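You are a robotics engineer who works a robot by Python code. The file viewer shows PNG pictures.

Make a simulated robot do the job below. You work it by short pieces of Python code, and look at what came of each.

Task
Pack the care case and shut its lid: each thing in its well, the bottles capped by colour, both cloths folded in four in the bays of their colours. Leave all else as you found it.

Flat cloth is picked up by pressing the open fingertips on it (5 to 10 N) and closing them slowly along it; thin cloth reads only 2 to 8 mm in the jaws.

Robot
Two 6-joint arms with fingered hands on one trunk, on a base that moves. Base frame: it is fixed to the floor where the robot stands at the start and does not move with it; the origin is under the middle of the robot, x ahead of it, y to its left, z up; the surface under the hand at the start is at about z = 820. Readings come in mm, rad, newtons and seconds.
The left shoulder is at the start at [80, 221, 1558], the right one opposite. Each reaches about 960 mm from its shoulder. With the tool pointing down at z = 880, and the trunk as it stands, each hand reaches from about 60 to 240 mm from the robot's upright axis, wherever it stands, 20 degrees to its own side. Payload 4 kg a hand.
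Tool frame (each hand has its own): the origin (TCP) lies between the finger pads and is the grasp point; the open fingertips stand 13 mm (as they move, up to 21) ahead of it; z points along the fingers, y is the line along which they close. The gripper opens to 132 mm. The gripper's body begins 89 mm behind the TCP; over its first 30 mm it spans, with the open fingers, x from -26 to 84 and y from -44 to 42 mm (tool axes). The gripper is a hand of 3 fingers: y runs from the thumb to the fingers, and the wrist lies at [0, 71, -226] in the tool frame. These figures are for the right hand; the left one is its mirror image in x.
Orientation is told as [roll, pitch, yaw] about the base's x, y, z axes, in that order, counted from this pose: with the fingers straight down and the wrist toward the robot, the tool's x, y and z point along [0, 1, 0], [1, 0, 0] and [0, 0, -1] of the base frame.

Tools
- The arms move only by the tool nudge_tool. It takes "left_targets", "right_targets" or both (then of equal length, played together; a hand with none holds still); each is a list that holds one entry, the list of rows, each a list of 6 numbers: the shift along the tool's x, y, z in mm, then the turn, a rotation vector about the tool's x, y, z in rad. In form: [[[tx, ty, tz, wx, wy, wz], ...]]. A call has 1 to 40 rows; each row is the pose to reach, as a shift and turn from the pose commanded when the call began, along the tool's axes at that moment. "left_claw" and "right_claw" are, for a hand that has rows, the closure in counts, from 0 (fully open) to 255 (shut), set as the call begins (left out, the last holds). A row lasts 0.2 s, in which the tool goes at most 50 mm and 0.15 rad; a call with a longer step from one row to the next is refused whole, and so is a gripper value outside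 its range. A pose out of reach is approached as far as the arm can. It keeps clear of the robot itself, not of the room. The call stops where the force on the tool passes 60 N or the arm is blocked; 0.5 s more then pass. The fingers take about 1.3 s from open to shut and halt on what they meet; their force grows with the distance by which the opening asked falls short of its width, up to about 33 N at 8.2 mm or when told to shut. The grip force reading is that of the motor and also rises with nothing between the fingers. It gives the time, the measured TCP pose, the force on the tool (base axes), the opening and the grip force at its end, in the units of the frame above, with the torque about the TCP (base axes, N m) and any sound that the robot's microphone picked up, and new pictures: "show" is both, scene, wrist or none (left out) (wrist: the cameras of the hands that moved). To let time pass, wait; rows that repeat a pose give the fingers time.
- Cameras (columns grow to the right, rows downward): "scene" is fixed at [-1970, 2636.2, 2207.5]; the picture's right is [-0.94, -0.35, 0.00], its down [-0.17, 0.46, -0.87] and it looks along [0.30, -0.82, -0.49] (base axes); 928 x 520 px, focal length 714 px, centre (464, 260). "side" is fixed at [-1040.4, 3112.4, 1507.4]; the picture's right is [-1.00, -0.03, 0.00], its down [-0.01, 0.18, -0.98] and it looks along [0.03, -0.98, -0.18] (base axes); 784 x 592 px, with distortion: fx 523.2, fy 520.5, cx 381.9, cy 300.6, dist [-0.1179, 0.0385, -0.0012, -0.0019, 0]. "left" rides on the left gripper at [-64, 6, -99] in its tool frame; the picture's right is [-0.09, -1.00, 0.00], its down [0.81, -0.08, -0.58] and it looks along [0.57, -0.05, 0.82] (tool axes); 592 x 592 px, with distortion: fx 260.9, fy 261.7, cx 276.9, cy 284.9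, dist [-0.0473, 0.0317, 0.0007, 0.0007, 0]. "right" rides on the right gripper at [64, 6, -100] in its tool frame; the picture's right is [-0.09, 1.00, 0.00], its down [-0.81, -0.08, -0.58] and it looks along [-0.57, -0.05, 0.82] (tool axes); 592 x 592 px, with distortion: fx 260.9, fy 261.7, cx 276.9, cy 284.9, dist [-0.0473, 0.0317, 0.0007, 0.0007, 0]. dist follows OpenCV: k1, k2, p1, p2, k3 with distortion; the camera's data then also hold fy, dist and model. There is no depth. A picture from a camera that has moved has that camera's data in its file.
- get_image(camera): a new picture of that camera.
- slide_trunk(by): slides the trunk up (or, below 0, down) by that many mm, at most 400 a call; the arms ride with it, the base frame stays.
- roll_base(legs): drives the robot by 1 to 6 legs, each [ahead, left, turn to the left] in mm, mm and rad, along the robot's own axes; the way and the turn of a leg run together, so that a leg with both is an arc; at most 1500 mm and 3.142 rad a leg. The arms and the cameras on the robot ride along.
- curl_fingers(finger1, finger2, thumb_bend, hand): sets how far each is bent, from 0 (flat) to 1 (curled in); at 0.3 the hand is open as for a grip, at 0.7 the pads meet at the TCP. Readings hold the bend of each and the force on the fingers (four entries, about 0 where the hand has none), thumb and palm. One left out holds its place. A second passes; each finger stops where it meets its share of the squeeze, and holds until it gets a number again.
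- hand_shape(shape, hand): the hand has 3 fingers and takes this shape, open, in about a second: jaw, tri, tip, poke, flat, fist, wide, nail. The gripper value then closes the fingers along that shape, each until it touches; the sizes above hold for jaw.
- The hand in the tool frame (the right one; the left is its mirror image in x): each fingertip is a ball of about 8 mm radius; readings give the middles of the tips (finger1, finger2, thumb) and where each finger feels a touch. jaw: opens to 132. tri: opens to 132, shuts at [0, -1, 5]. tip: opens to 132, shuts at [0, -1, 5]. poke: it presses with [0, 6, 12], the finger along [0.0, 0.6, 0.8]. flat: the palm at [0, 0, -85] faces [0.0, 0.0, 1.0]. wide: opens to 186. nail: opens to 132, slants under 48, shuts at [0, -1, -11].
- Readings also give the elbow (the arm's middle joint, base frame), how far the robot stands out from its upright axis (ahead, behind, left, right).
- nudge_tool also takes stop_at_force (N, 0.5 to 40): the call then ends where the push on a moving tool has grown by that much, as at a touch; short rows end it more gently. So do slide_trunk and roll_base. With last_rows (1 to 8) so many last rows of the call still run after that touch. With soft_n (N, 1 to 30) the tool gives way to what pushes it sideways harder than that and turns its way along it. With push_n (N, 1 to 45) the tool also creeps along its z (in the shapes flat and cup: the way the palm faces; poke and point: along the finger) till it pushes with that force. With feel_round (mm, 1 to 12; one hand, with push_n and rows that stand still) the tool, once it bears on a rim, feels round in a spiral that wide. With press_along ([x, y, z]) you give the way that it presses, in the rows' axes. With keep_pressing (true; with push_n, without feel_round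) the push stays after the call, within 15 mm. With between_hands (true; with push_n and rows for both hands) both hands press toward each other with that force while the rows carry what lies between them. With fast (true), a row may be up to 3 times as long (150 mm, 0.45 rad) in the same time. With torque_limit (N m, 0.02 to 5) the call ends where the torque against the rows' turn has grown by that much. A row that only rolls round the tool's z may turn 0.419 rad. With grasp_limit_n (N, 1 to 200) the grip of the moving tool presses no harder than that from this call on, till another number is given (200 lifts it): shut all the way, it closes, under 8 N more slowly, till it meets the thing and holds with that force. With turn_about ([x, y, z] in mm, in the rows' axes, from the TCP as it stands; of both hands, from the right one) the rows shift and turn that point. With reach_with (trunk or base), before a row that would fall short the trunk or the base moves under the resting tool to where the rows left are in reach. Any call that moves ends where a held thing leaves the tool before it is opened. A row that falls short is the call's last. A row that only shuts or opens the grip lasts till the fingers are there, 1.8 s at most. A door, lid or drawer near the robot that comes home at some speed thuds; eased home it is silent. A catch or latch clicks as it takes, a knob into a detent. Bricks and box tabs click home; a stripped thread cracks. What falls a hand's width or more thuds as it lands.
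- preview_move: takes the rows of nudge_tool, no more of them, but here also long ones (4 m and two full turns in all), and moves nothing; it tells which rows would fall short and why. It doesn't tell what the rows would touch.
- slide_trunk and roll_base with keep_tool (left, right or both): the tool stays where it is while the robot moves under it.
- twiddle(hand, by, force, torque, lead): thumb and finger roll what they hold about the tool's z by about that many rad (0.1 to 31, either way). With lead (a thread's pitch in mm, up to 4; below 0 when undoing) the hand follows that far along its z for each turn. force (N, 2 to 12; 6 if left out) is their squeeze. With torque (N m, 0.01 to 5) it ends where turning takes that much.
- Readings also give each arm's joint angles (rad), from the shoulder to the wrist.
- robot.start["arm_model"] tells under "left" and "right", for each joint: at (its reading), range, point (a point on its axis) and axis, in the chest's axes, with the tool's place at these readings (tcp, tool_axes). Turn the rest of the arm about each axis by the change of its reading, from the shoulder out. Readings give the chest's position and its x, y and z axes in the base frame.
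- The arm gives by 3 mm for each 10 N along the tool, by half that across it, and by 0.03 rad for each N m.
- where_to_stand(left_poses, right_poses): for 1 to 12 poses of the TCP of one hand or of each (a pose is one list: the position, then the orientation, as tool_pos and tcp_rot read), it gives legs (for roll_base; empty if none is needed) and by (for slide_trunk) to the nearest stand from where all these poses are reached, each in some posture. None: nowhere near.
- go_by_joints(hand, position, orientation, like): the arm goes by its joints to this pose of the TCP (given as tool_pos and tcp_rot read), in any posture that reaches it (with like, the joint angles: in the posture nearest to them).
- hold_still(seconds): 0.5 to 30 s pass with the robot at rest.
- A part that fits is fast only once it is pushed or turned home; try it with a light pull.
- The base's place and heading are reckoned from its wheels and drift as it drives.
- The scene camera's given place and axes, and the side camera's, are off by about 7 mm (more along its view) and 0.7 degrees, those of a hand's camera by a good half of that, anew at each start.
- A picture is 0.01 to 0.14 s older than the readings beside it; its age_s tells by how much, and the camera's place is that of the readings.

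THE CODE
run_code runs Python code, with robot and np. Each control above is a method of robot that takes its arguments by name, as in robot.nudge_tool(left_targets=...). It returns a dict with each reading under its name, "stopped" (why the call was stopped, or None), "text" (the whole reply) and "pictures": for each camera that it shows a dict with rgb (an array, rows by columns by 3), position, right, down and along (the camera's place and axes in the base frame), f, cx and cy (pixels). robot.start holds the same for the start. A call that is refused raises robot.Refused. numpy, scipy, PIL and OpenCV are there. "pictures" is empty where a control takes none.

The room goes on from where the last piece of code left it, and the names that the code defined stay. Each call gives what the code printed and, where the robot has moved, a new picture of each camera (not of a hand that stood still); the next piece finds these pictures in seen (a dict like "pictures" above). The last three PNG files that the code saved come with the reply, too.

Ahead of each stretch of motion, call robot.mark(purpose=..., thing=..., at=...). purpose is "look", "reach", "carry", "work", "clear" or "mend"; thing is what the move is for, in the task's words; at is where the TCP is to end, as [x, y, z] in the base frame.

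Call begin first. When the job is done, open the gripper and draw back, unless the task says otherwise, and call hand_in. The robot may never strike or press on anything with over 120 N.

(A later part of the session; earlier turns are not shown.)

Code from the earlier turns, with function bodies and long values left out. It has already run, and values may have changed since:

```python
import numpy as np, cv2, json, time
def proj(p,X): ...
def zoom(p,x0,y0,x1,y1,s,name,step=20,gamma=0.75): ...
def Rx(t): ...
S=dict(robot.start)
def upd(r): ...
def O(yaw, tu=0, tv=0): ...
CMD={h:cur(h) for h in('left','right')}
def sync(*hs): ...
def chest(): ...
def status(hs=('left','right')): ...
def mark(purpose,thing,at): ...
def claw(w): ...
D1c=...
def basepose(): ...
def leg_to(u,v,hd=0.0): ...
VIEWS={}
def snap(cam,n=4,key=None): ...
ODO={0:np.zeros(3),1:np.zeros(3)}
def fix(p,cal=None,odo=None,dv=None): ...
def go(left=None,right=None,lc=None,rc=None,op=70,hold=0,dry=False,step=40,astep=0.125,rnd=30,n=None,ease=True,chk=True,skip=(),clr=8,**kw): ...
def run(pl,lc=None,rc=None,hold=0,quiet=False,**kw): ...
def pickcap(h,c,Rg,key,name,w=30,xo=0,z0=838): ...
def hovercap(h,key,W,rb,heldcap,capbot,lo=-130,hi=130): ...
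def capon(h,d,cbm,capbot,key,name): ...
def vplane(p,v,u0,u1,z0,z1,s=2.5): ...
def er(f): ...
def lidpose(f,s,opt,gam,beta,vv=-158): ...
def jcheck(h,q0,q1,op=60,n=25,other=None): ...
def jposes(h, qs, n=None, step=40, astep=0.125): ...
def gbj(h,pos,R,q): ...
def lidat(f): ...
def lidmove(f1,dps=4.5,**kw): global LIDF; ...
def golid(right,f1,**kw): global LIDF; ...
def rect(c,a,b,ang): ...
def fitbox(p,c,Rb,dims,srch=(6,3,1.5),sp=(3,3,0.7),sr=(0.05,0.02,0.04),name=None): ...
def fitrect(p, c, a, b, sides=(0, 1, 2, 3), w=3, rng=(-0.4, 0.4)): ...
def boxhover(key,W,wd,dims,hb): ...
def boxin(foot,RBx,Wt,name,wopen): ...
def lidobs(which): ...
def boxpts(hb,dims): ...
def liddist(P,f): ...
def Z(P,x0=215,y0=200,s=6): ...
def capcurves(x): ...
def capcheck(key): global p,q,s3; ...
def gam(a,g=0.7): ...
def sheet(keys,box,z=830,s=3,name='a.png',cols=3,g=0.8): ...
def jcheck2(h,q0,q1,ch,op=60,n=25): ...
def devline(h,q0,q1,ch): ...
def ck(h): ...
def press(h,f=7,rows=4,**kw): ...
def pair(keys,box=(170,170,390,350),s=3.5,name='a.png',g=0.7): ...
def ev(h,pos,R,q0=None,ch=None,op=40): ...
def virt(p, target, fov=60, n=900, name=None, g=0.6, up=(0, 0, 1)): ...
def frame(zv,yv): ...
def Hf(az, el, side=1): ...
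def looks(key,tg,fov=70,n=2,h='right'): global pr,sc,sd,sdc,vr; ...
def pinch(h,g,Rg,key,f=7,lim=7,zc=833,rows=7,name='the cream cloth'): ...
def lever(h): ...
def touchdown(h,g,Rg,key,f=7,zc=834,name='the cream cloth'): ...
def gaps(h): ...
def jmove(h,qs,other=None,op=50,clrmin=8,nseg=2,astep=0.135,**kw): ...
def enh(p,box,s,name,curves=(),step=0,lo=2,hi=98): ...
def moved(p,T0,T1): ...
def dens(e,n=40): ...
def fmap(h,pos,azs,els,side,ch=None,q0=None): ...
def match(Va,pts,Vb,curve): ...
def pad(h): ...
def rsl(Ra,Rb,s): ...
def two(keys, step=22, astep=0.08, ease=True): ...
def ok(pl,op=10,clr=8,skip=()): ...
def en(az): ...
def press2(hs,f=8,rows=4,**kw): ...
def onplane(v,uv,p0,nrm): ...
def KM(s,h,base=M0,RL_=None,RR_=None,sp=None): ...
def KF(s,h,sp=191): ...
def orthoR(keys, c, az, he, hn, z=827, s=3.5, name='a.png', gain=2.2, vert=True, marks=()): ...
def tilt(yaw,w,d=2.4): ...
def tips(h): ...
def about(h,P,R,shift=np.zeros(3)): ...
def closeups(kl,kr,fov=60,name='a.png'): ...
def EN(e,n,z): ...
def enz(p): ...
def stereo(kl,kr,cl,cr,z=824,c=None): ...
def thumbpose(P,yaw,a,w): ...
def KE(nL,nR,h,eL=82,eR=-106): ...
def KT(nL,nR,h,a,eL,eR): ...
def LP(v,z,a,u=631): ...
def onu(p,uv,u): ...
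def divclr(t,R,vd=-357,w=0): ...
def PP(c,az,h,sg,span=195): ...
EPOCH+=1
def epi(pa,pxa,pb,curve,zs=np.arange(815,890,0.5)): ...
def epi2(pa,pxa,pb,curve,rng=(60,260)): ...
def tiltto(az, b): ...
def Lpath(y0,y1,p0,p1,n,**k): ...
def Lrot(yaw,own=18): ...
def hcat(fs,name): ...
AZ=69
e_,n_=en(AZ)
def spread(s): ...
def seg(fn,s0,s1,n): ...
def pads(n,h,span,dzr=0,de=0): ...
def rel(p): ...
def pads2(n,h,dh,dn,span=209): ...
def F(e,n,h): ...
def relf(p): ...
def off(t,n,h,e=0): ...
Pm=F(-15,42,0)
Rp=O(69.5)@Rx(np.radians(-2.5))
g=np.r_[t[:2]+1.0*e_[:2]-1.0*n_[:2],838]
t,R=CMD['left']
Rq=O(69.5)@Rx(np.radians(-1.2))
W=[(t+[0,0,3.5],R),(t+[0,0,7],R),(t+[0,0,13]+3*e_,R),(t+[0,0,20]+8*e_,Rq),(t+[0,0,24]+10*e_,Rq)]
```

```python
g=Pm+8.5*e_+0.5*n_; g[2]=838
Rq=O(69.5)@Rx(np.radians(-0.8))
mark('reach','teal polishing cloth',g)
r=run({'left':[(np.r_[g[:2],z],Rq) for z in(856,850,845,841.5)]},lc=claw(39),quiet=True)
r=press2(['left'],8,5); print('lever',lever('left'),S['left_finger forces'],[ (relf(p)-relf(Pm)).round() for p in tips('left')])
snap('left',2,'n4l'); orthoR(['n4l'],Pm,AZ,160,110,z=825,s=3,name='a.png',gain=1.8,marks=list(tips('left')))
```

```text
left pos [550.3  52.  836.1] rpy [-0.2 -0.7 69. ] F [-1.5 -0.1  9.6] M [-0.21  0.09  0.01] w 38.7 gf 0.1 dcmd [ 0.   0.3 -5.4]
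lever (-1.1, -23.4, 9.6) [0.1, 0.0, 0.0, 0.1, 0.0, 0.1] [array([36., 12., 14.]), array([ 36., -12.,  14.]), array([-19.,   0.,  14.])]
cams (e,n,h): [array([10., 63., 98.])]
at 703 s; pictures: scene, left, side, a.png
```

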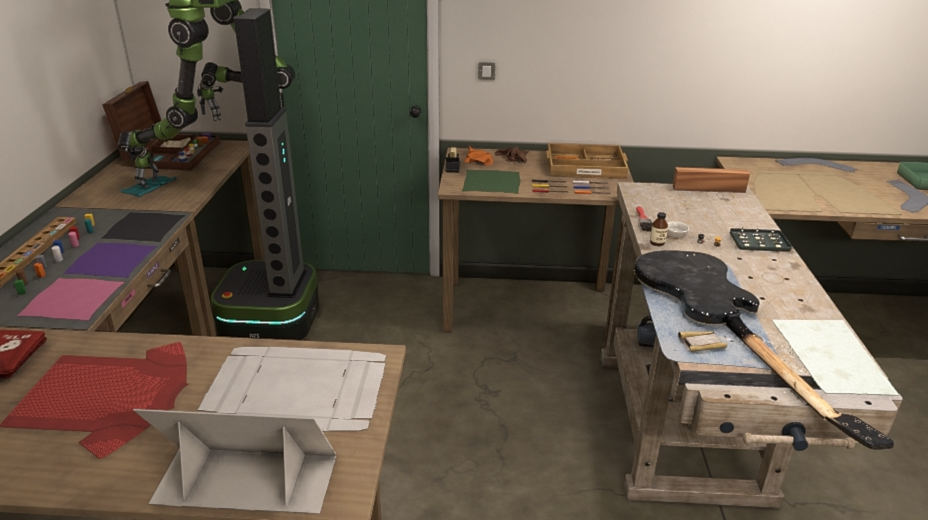

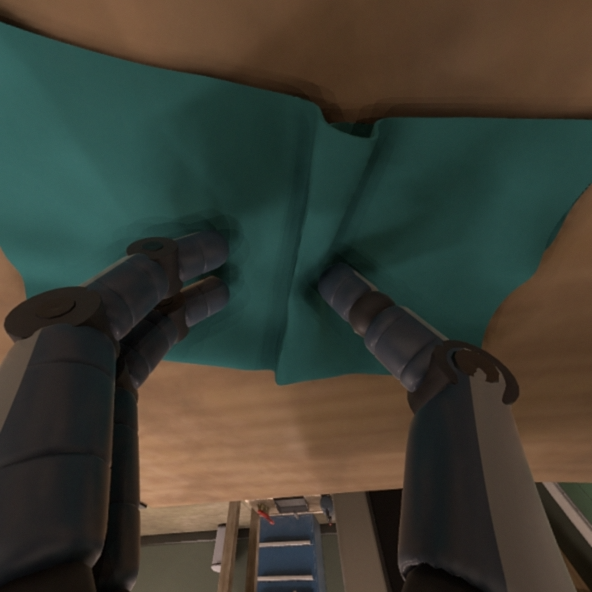

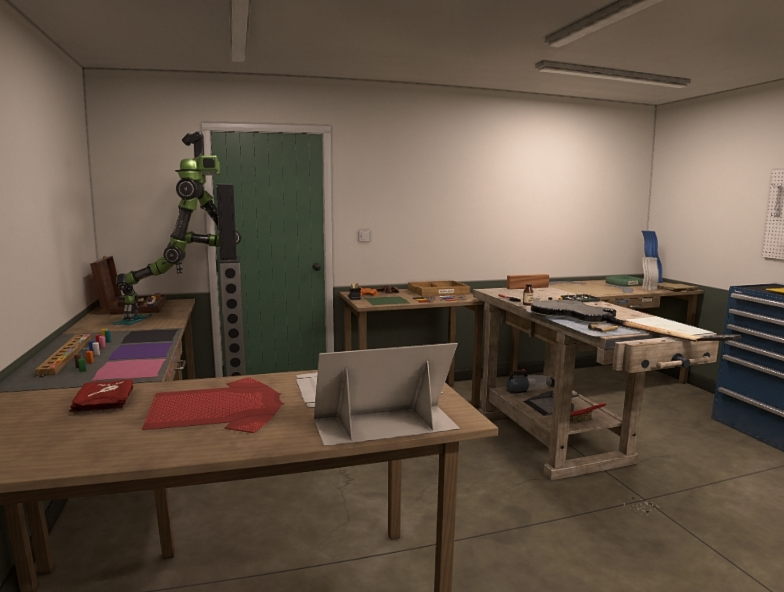

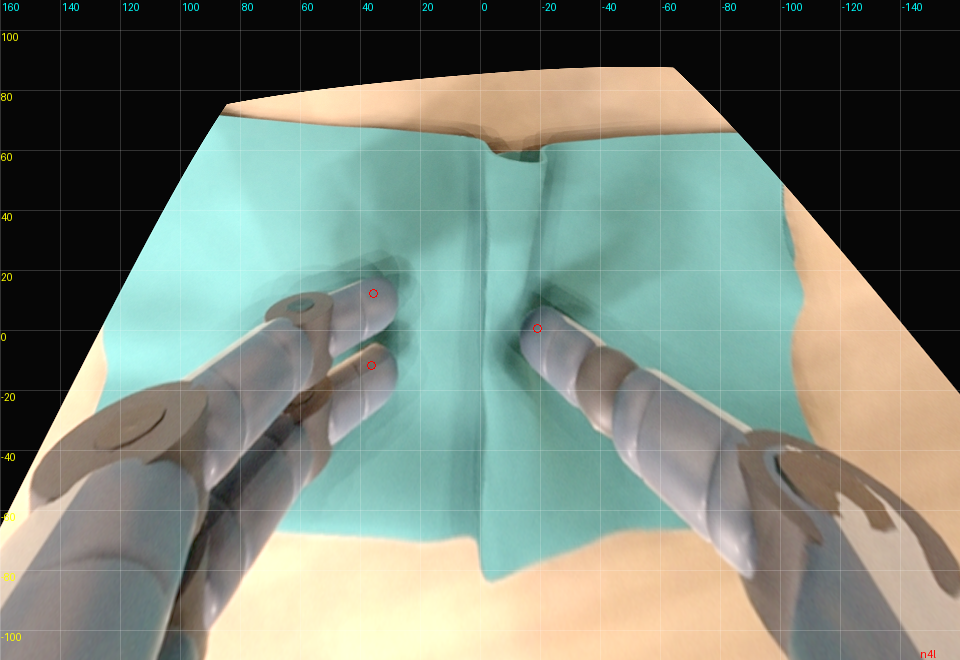

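```python
t,R=CMD['left']; Rn=R@Rx(np.radians(1.3))
pz=[float(x) for x in R.T@np.array([0,0,-1.])]
r=run({'left':[(t-[0,0,1.5],Rn)]*3},push_n=8,press_along=pz); sync('left'); print('lever',lever('left'))
```

```text
left pos [551.3  52.1 836.4] rpy [ 0.1  0.2 69.2] F [-1.   1.4  9.2] M [ 0.09 -0.02  0.02] w 37.7 gf 0.1 dcmd [1.  0.1 1.8]
lever (-0.2, 8.5, 9.2)
at 704 s; pictures: scene, side
```

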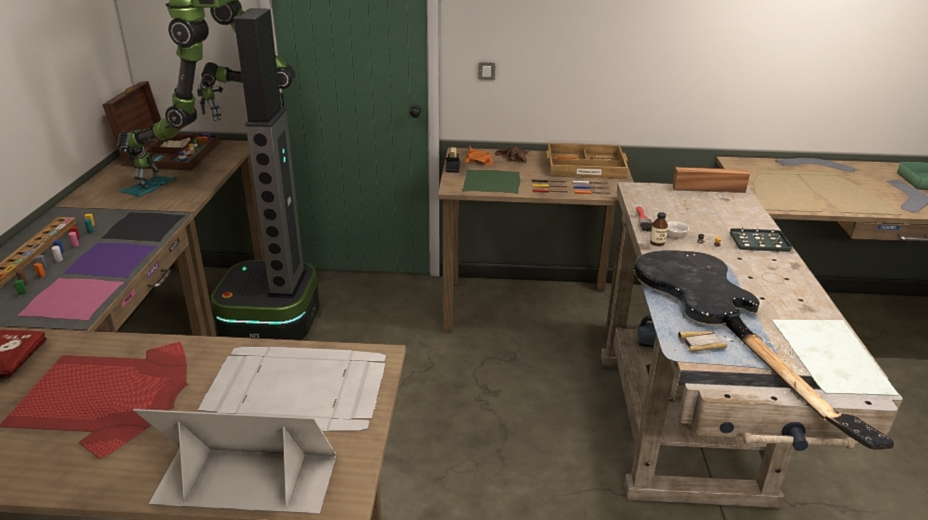

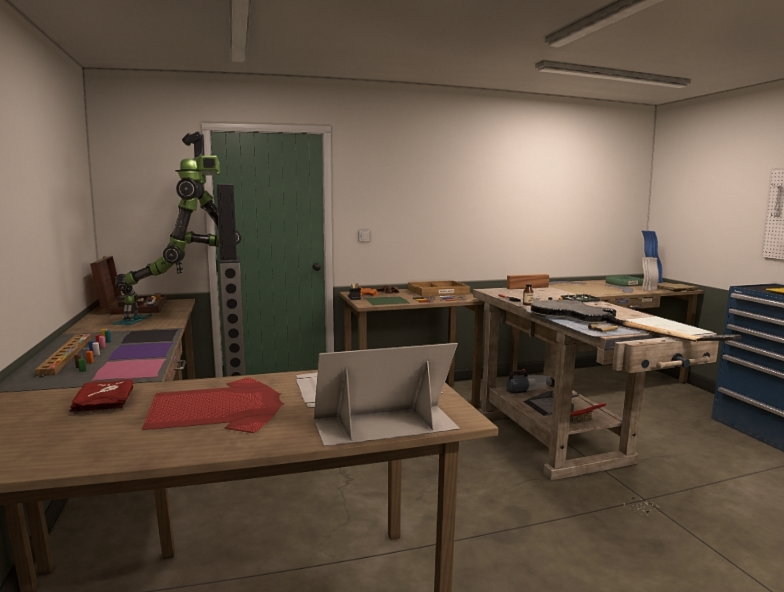

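```python
r=press2(['left'],8,9,lc=255,grasp_limit_n=7); print(gaps('left'),S['left_fingertips'],lever('left'))
snap('left',3,'n5l'); snap('right',3,'n5r')
orthoR(['n5l'],Pm,AZ,160,110,z=825,s=3,name='a.png',gain=1.8,marks=list(tips('left')))
virt(fix(VIEWS['n5r']),Pm+[0,0,20],34,900,'b.png')
```

```text
left pos [552.4  51.7 836.3] rpy [ 0.   0.2 69.2] F [0.8 1.4 9.4] M [-0.03 -0.    0.02] w 0.8 gf 7.0 dcmd [ 1.1 -0.5 -0.1]
[20.6 21.9] [[-12.1, 3.5, 6.2], [11.9, 4.8, 6.6], [0.4, -17.1, 5.0]] (-1.0, -5.1, 9.4)
cams (e,n,h): [array([13., 65., 98.])]
at 707 s; pictures: scene, left, side, a.png, b.png
```

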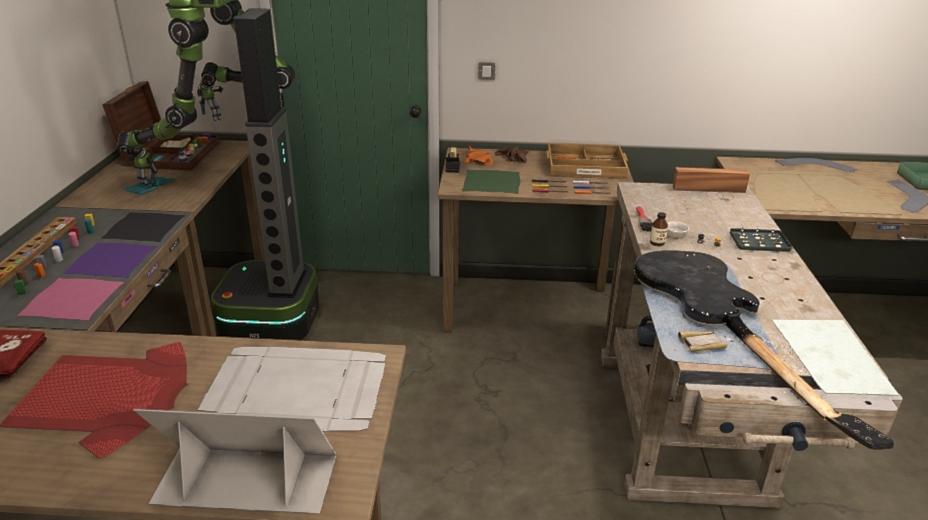

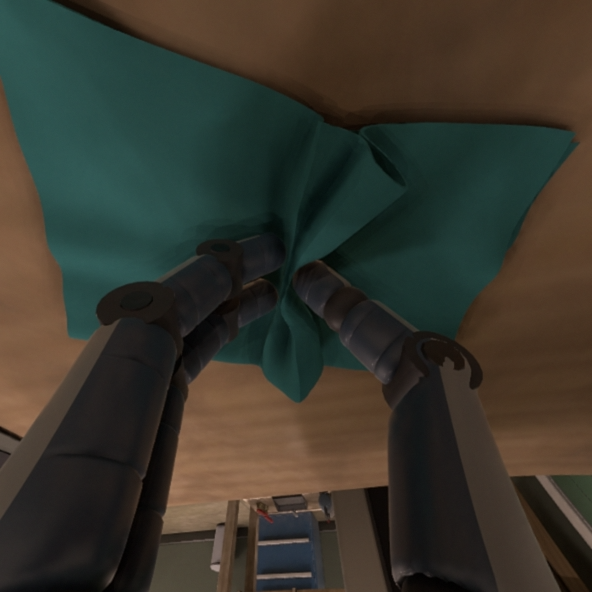

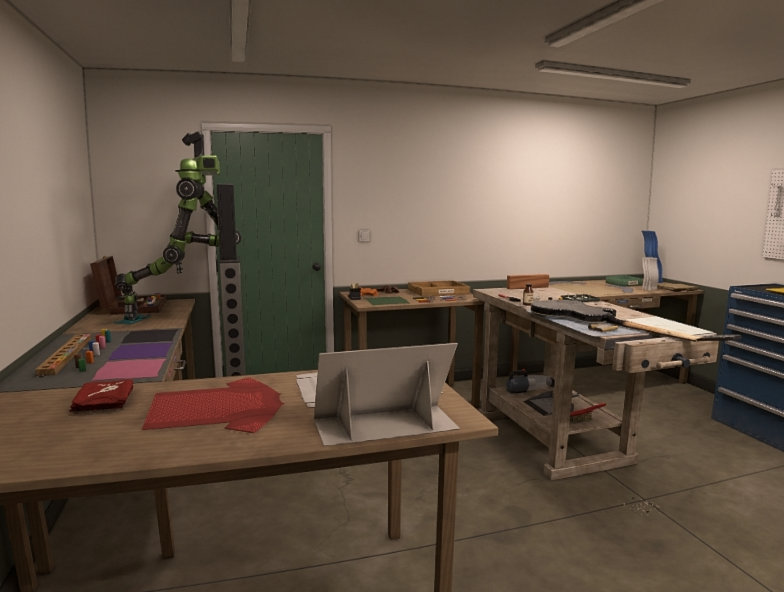

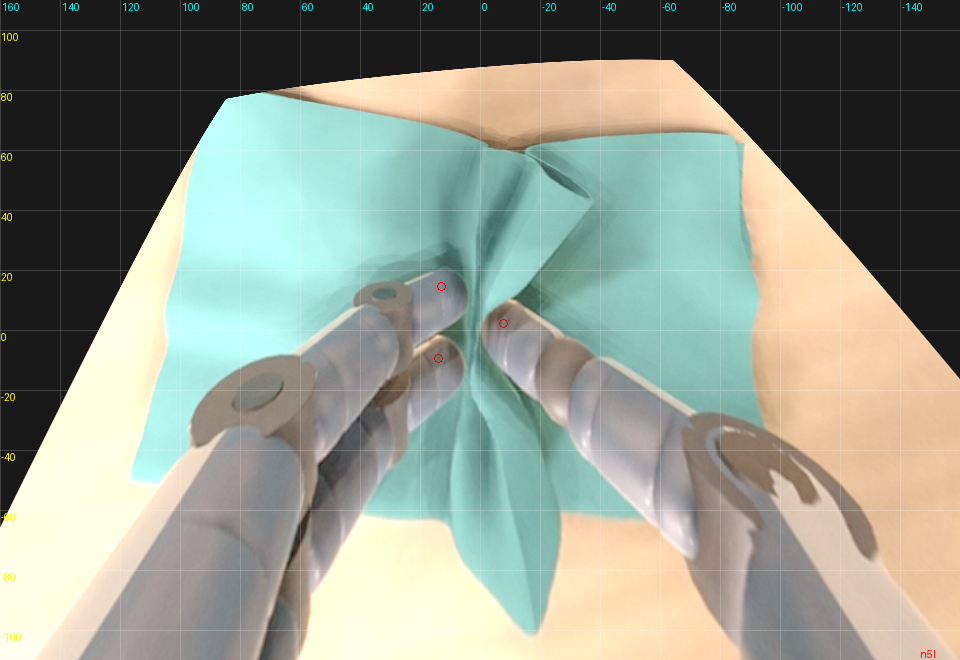

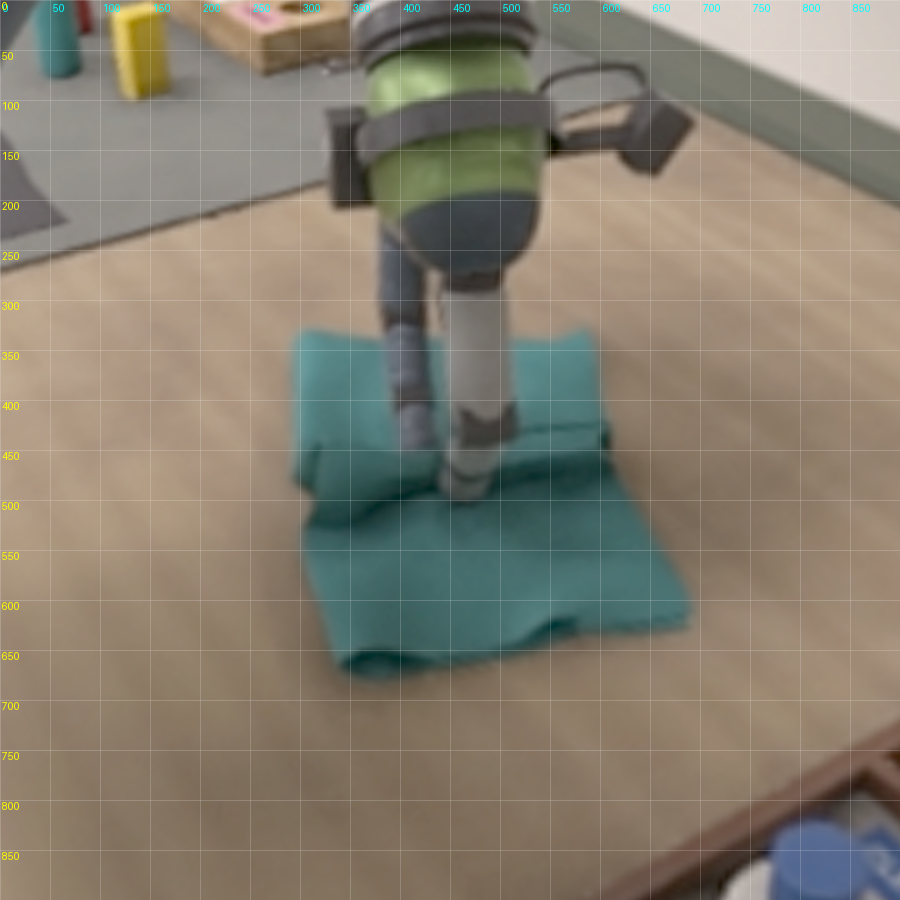

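```python
t,R=CMD['left']; mark('carry','teal polishing cloth',[560,40,985])
r=run({'left':[(t+[0,0,z],R) for z in(3,8,15,25)]},quiet=True); print(gaps('left'))
r=go(left=[(t+[0,0,85],R),(np.array([560,40,985.]),O(90))],op=10,step=14,astep=0.06,rnd=25,clr=5,hold=2); print(gaps('left'))
snap('left',3,'n6l'); snap('right',3,'n6r')
virt(fix(VIEWS['n6l']),[560,40,930],80,900,'a.png'); vb=virt(fix(VIEWS['n6r']),[560,40,935],28,900,'b.png')
sd=snap('side',4); sdc=dict(D1c); sdc['rgb']=sd['rgb']; tg=[560,40,935]; u,v=proj(sdc,tg)[0].astype(int); zoom(sd,u-18,v-18,u+18,v+18,16,'t1.png',step=5,gamma=0.55)
sc=snap('scene',4); u,v=proj(sc,tg)[0].astype(int); zoom(sc,u-22,v-22,u+22,v+22,13,'t2.png',step=5,gamma=0.55); hcat(['t1.png','t2.png'],'c.png')
```

```text
[19.5 20.5]
left 13 rows; ikerr 0.000 margin 0.40 dq 0.06 qend [-0.21  0.05  1.64  0.68 -1.53  1.81] {'bench': (36, 'fing', 0)}
left pos [558.2  41.3 981.1] rpy [ 0.2  0.2 90. ] F [ 0.4  0.3 -0.6] M [-0.03 -0.01 -0.02] w 1.9 gf 6.9 dcmd [-1.8  1.3 -3.9]
[18.4 19.4]
at 712 s; pictures: scene, left, side, a.png, b.png, c.png
```

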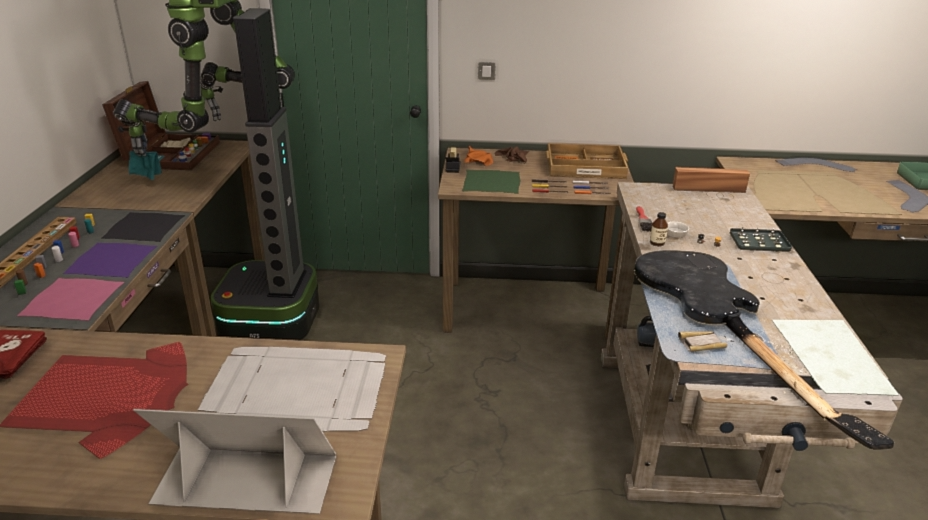

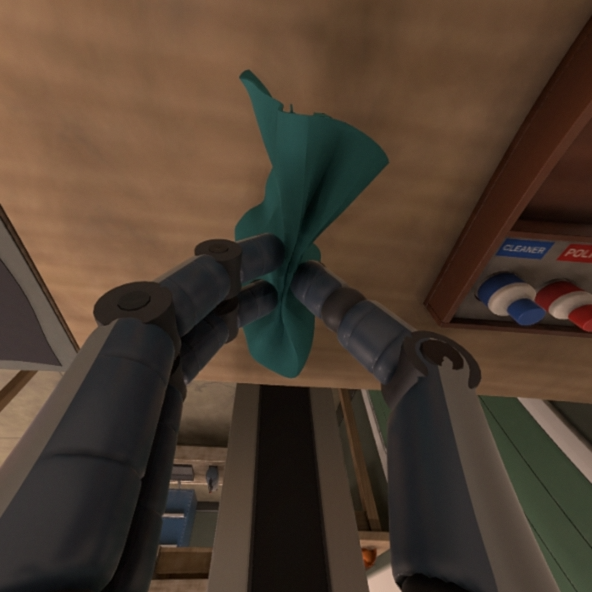

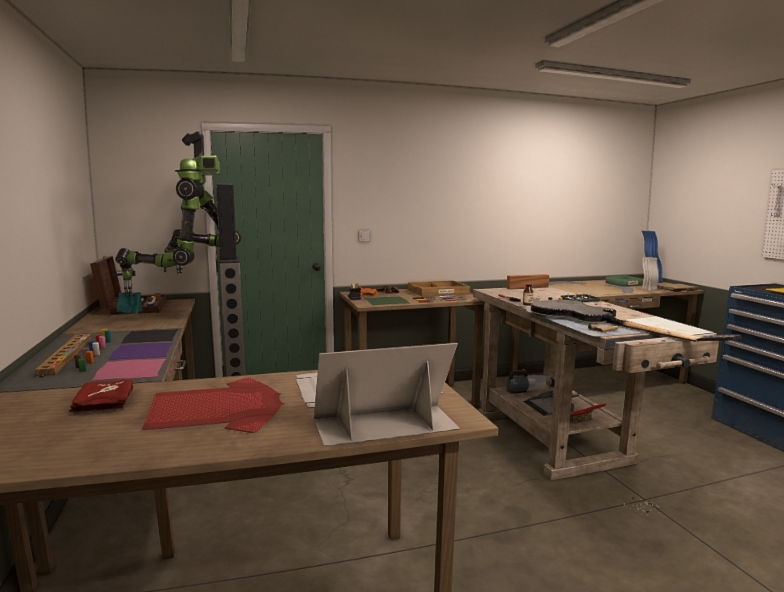

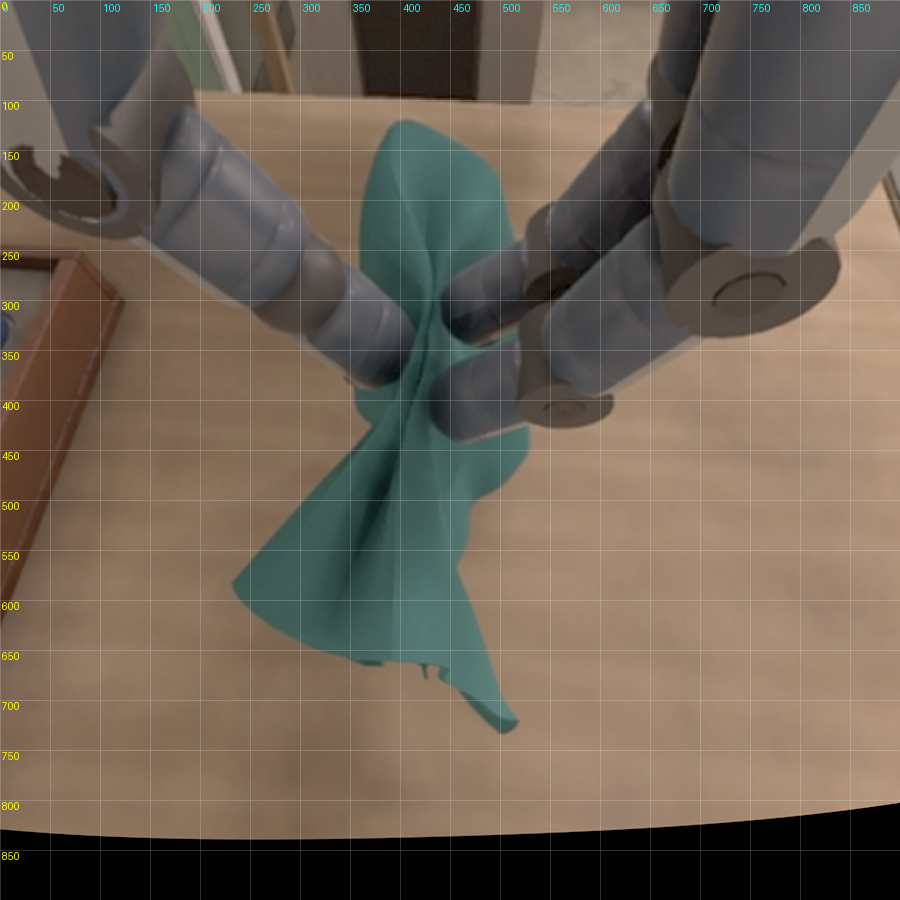

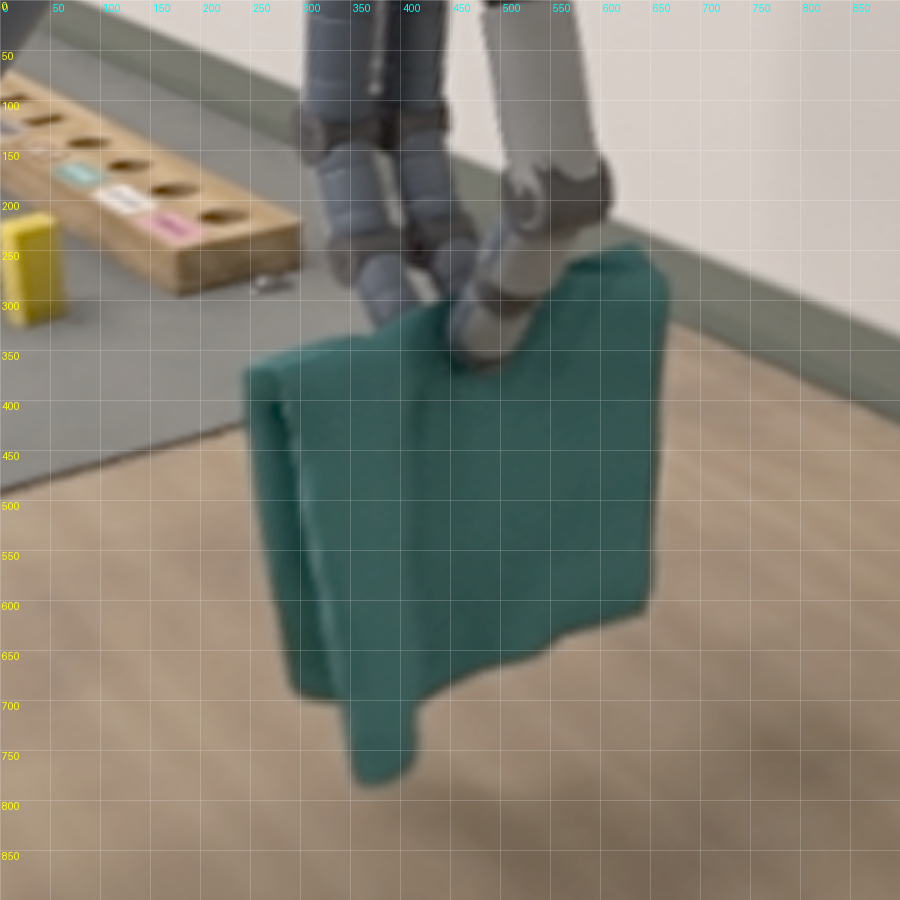

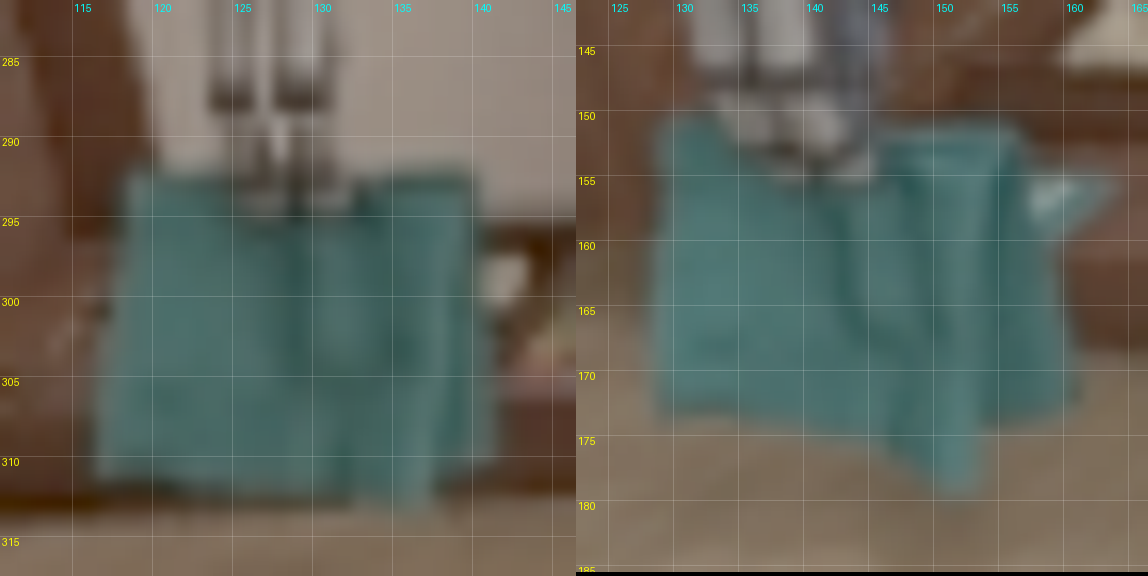

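```python
mark('carry','teal polishing cloth',[620,-103,985])
r=upd(robot.roll_base(legs=[leg_to(146,-168)])); print(r['stopped'])
EPOCH+=1; ODO[EPOCH]=np.zeros(3); sync(); status(); print(basepose(),chest()[0])
r=upd(robot.slide_trunk(by=float(1482-chest()[0][2]),keep_tool='left')); print(r['stopped']); sync(); status(); print(chest()[0],gaps('left'))
snap('left',3,'o1l'); snap('right',3,'o1r')
sheet(['o1l'],(420,740,-400,-40),z=862,s=2.6,name='a.png',cols=1); sheet(['o1r'],(420,740,-400,-40),z=862,s=2.6,name='b.png',cols=1)
```

```text
None
left pos [612.5 -99.9 981.2] rpy [ 0.2  0.1 89.9] F [ 1.1 -1.   0.5] M [-0.03  0.04 -0.02] w 1.9 gf 7.2 dcmd [0. 0. 0.]
right pos [ 400.  -426.8 1065.4] rpy [ -0.2  -0.1 139.5] F [-0.1  0.9 -0.4] M [-0.04  0.02  0.03] w 112.2 gf 0.1 dcmd [0. 0. 0.]
(array([ 152.63, -165.08]), np.float64(0.0010000000000000009)) [ 146.5  -166.64 1578.1 ]
None
left pos [ 611.8 -101.2  981.2] rpy [ 0.4  0.1 89.8] F [ 0.1  0.8 -0.5] M [-0.01 -0.01 -0.02] w 1.9 gf 6.6 dcmd [0. 0. 0.]
right pos [ 399.7 -428.3  969.8] rpy [ -0.2  -0.1 139.5] F [-0.5  0.4 -1. ] M [-0.01 -0.01 -0.02] w 112.2 gf 0.0 dcmd [0. 0. 0.]
[ 147.59 -167.18 1482.7 ] [18.4 19.4]
at 716 s; pictures: scene, right, left, side, a.png, b.png
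```

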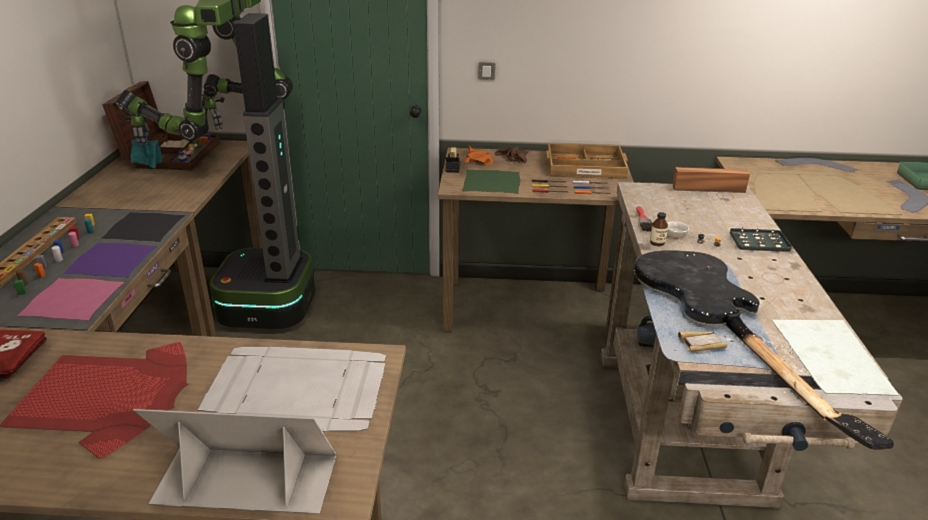

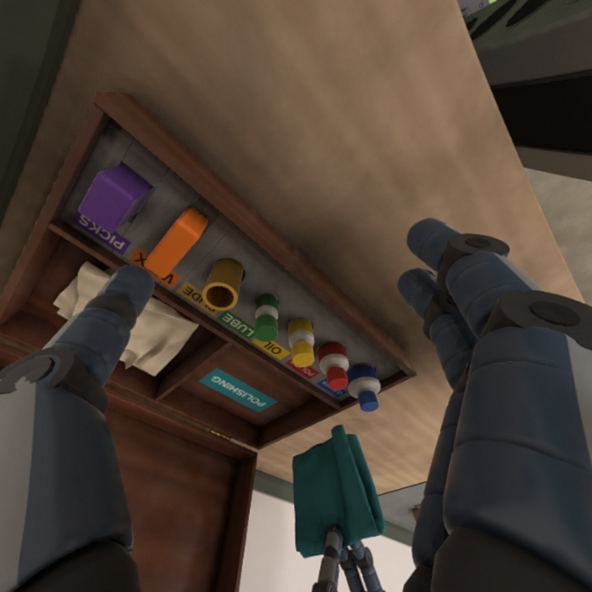

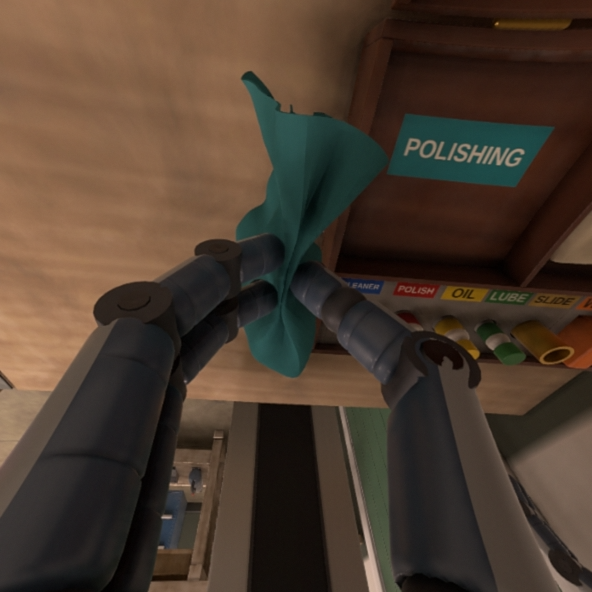

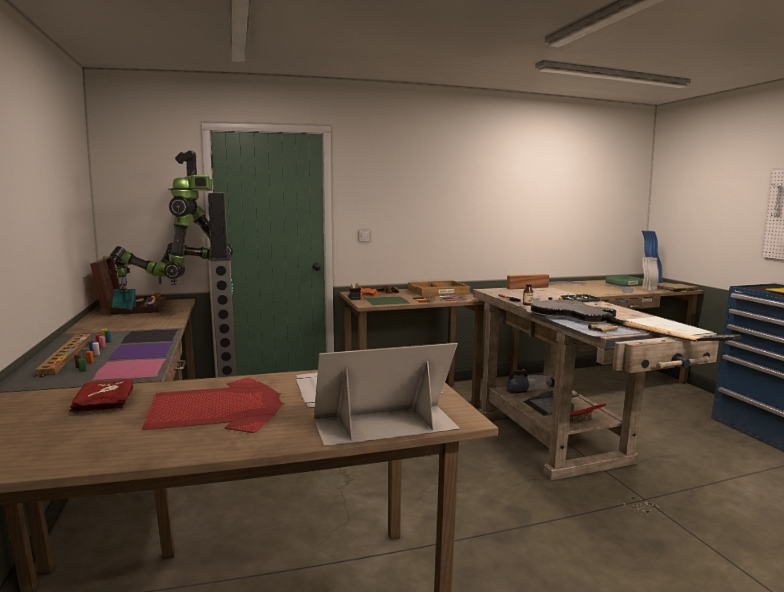

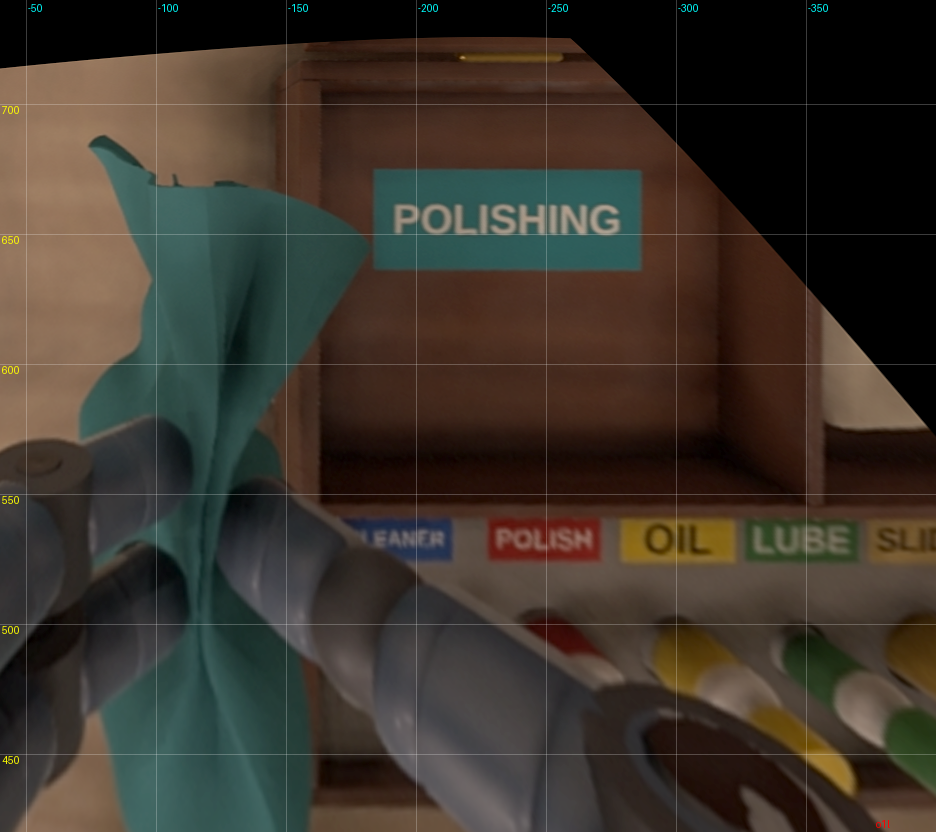

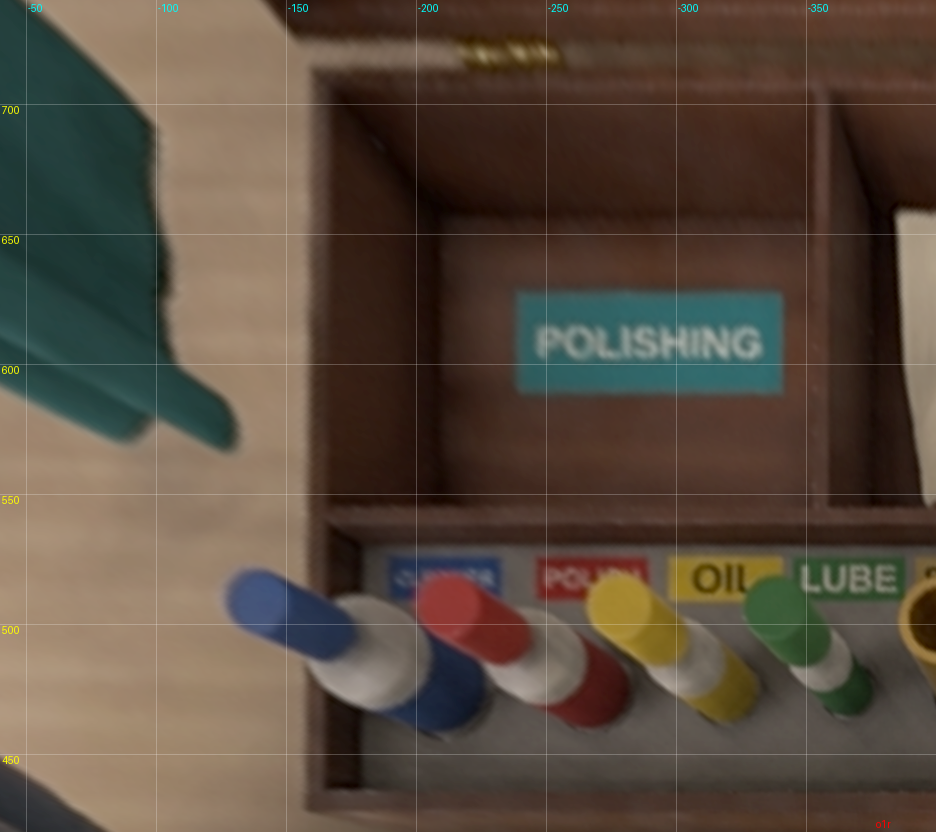

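```python
U=622
mark('carry','teal polishing cloth',[U,-330,972])
r=go(left=[LP(-200,990,10,U),LP(-330,972,35,U)],op=10,step=28,rnd=50,skip=('lid1','lid2','case'),hold=2)
print(gaps('left'))
snap('left',3,'o2l'); snap('right',3,'o2r')
vb=virt(fix(VIEWS['o2r']),[U,-335,915],45,900,'a.png'); va=virt(fix(VIEWS['o2l']),[U,-335,915],85,900,'b.png')
```

```text
left 11 rows; ikerr 0.000 margin 0.29 dq 0.09 qend [-0.46  0.17  1.5   1.24 -1.16  1.8 ] {'lid3': (39, 'cam', 5)}
left pos [ 623.3 -331.4  972.3] rpy [-0.1 35.  90.1] F [-0.4 -0.6 -0.6] M [-0.01  0.    0.  ] w 1.5 gf 6.7 dcmd [ 1.3 -1.4  0.3]
[19.4 20.4]
at 719 s; pictures: scene, left, side, a.png, b.png
```

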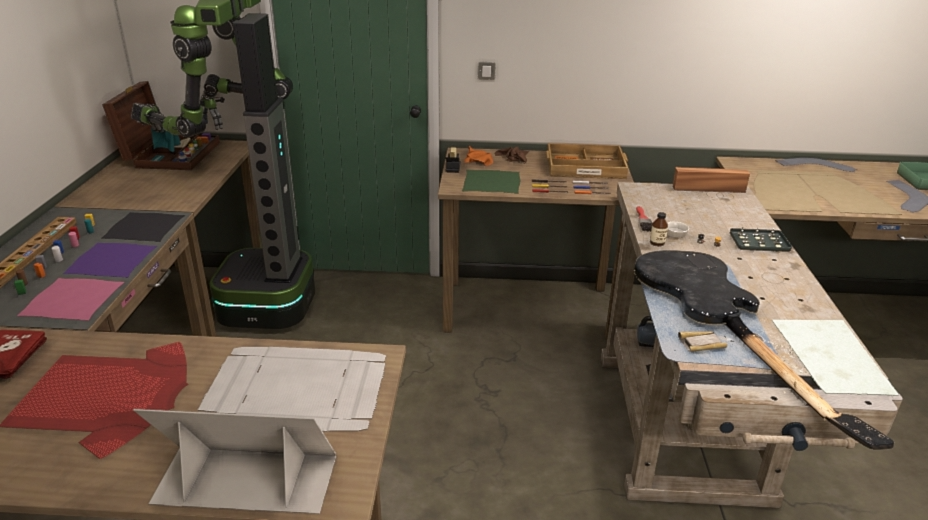

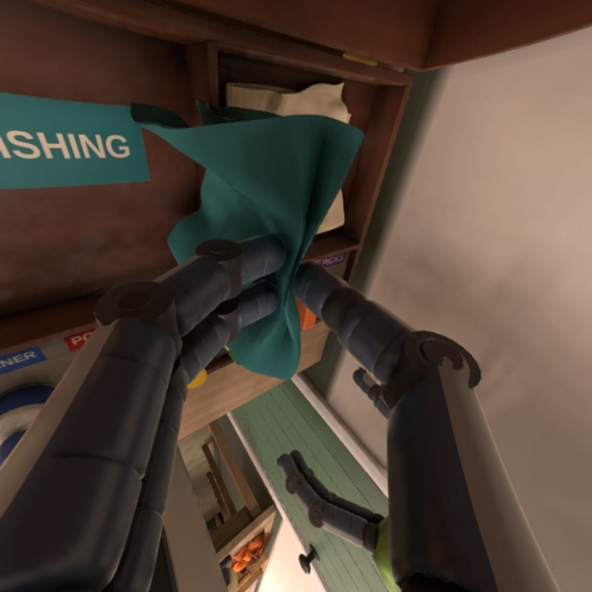

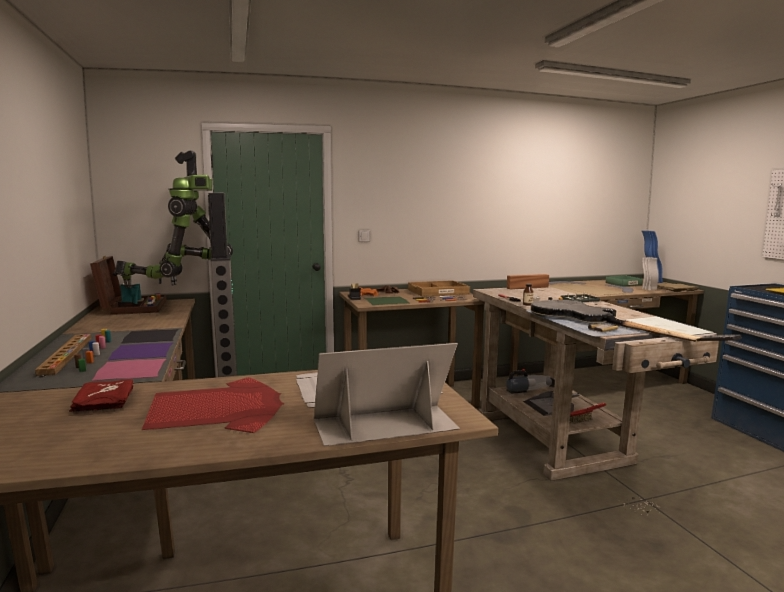

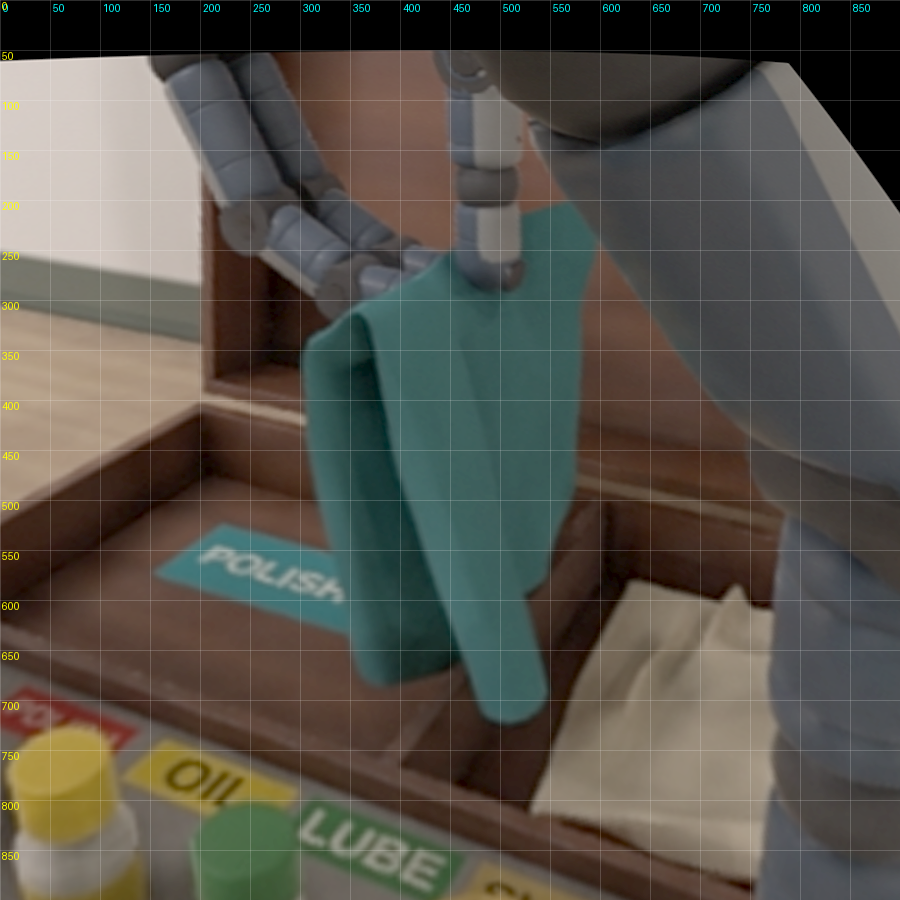

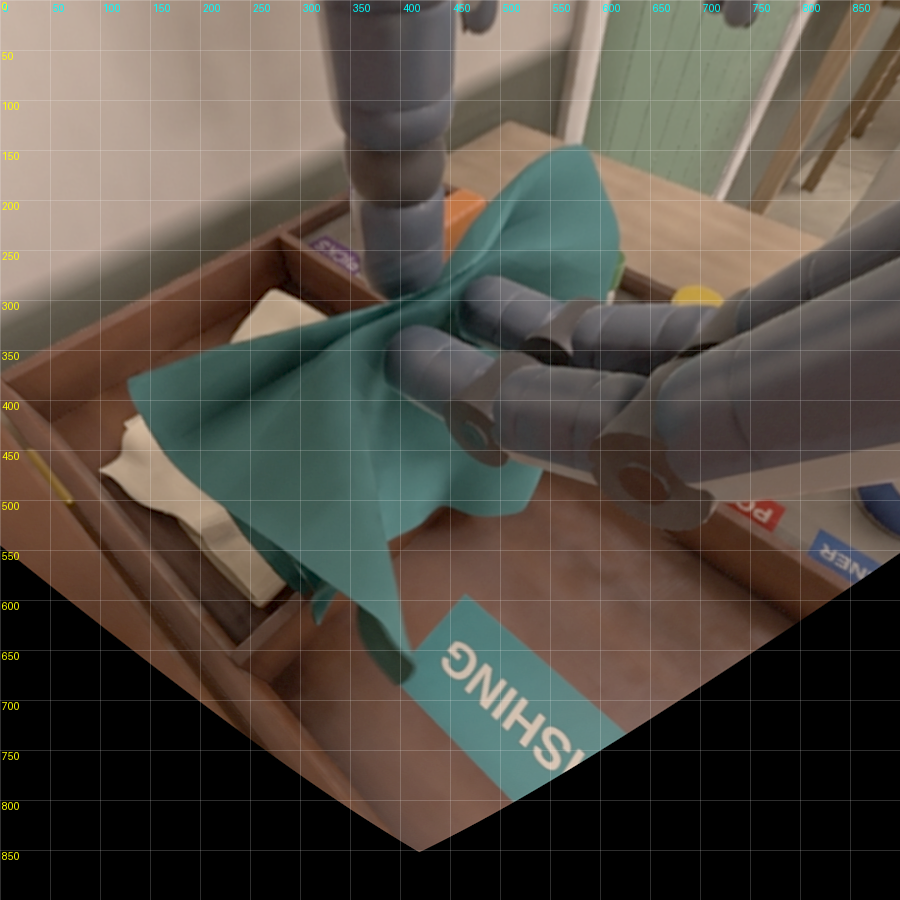

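```python
mark('carry','teal polishing cloth',[U,-238,888])
r=go(left=[LP(-314,962,37,U),LP(-308,937,40,U),LP(-280,921,42,U),LP(-238,888,38,U)],op=10,step=10,astep=0.06,rnd=10,skip=('lid1','lid2','case'))
print(gaps('left'),divclr(*CMD['left'],vd=-163))
snap('left',3,'o3l'); snap('right',3,'o3r')
vb=virt(fix(VIEWS['o3r']),[U,-275,860],40,900,'a.png'); va=virt(fix(VIEWS['o3l']),[U,-275,850],85,900,'b.png')
```

```text
left 16 rows; ikerr 0.000 margin 0.70 dq 0.04 qend [-0.24  0.11  1.3   1.4  -1.31  1.46] {'lid3': (43, 'cam', 0)}
left pos [ 622.9 -237.6  887.6] rpy [ 0.2 38.  90.2] F [-0.2  0.8  0.3] M [-0.02 -0.    0.04] w 1.5 gf 6.7 dcmd [ 0.9  0.4 -0.4]
[18. 19.] 31.3
at 723 s; pictures: scene, left, side, a.png, b.png
```

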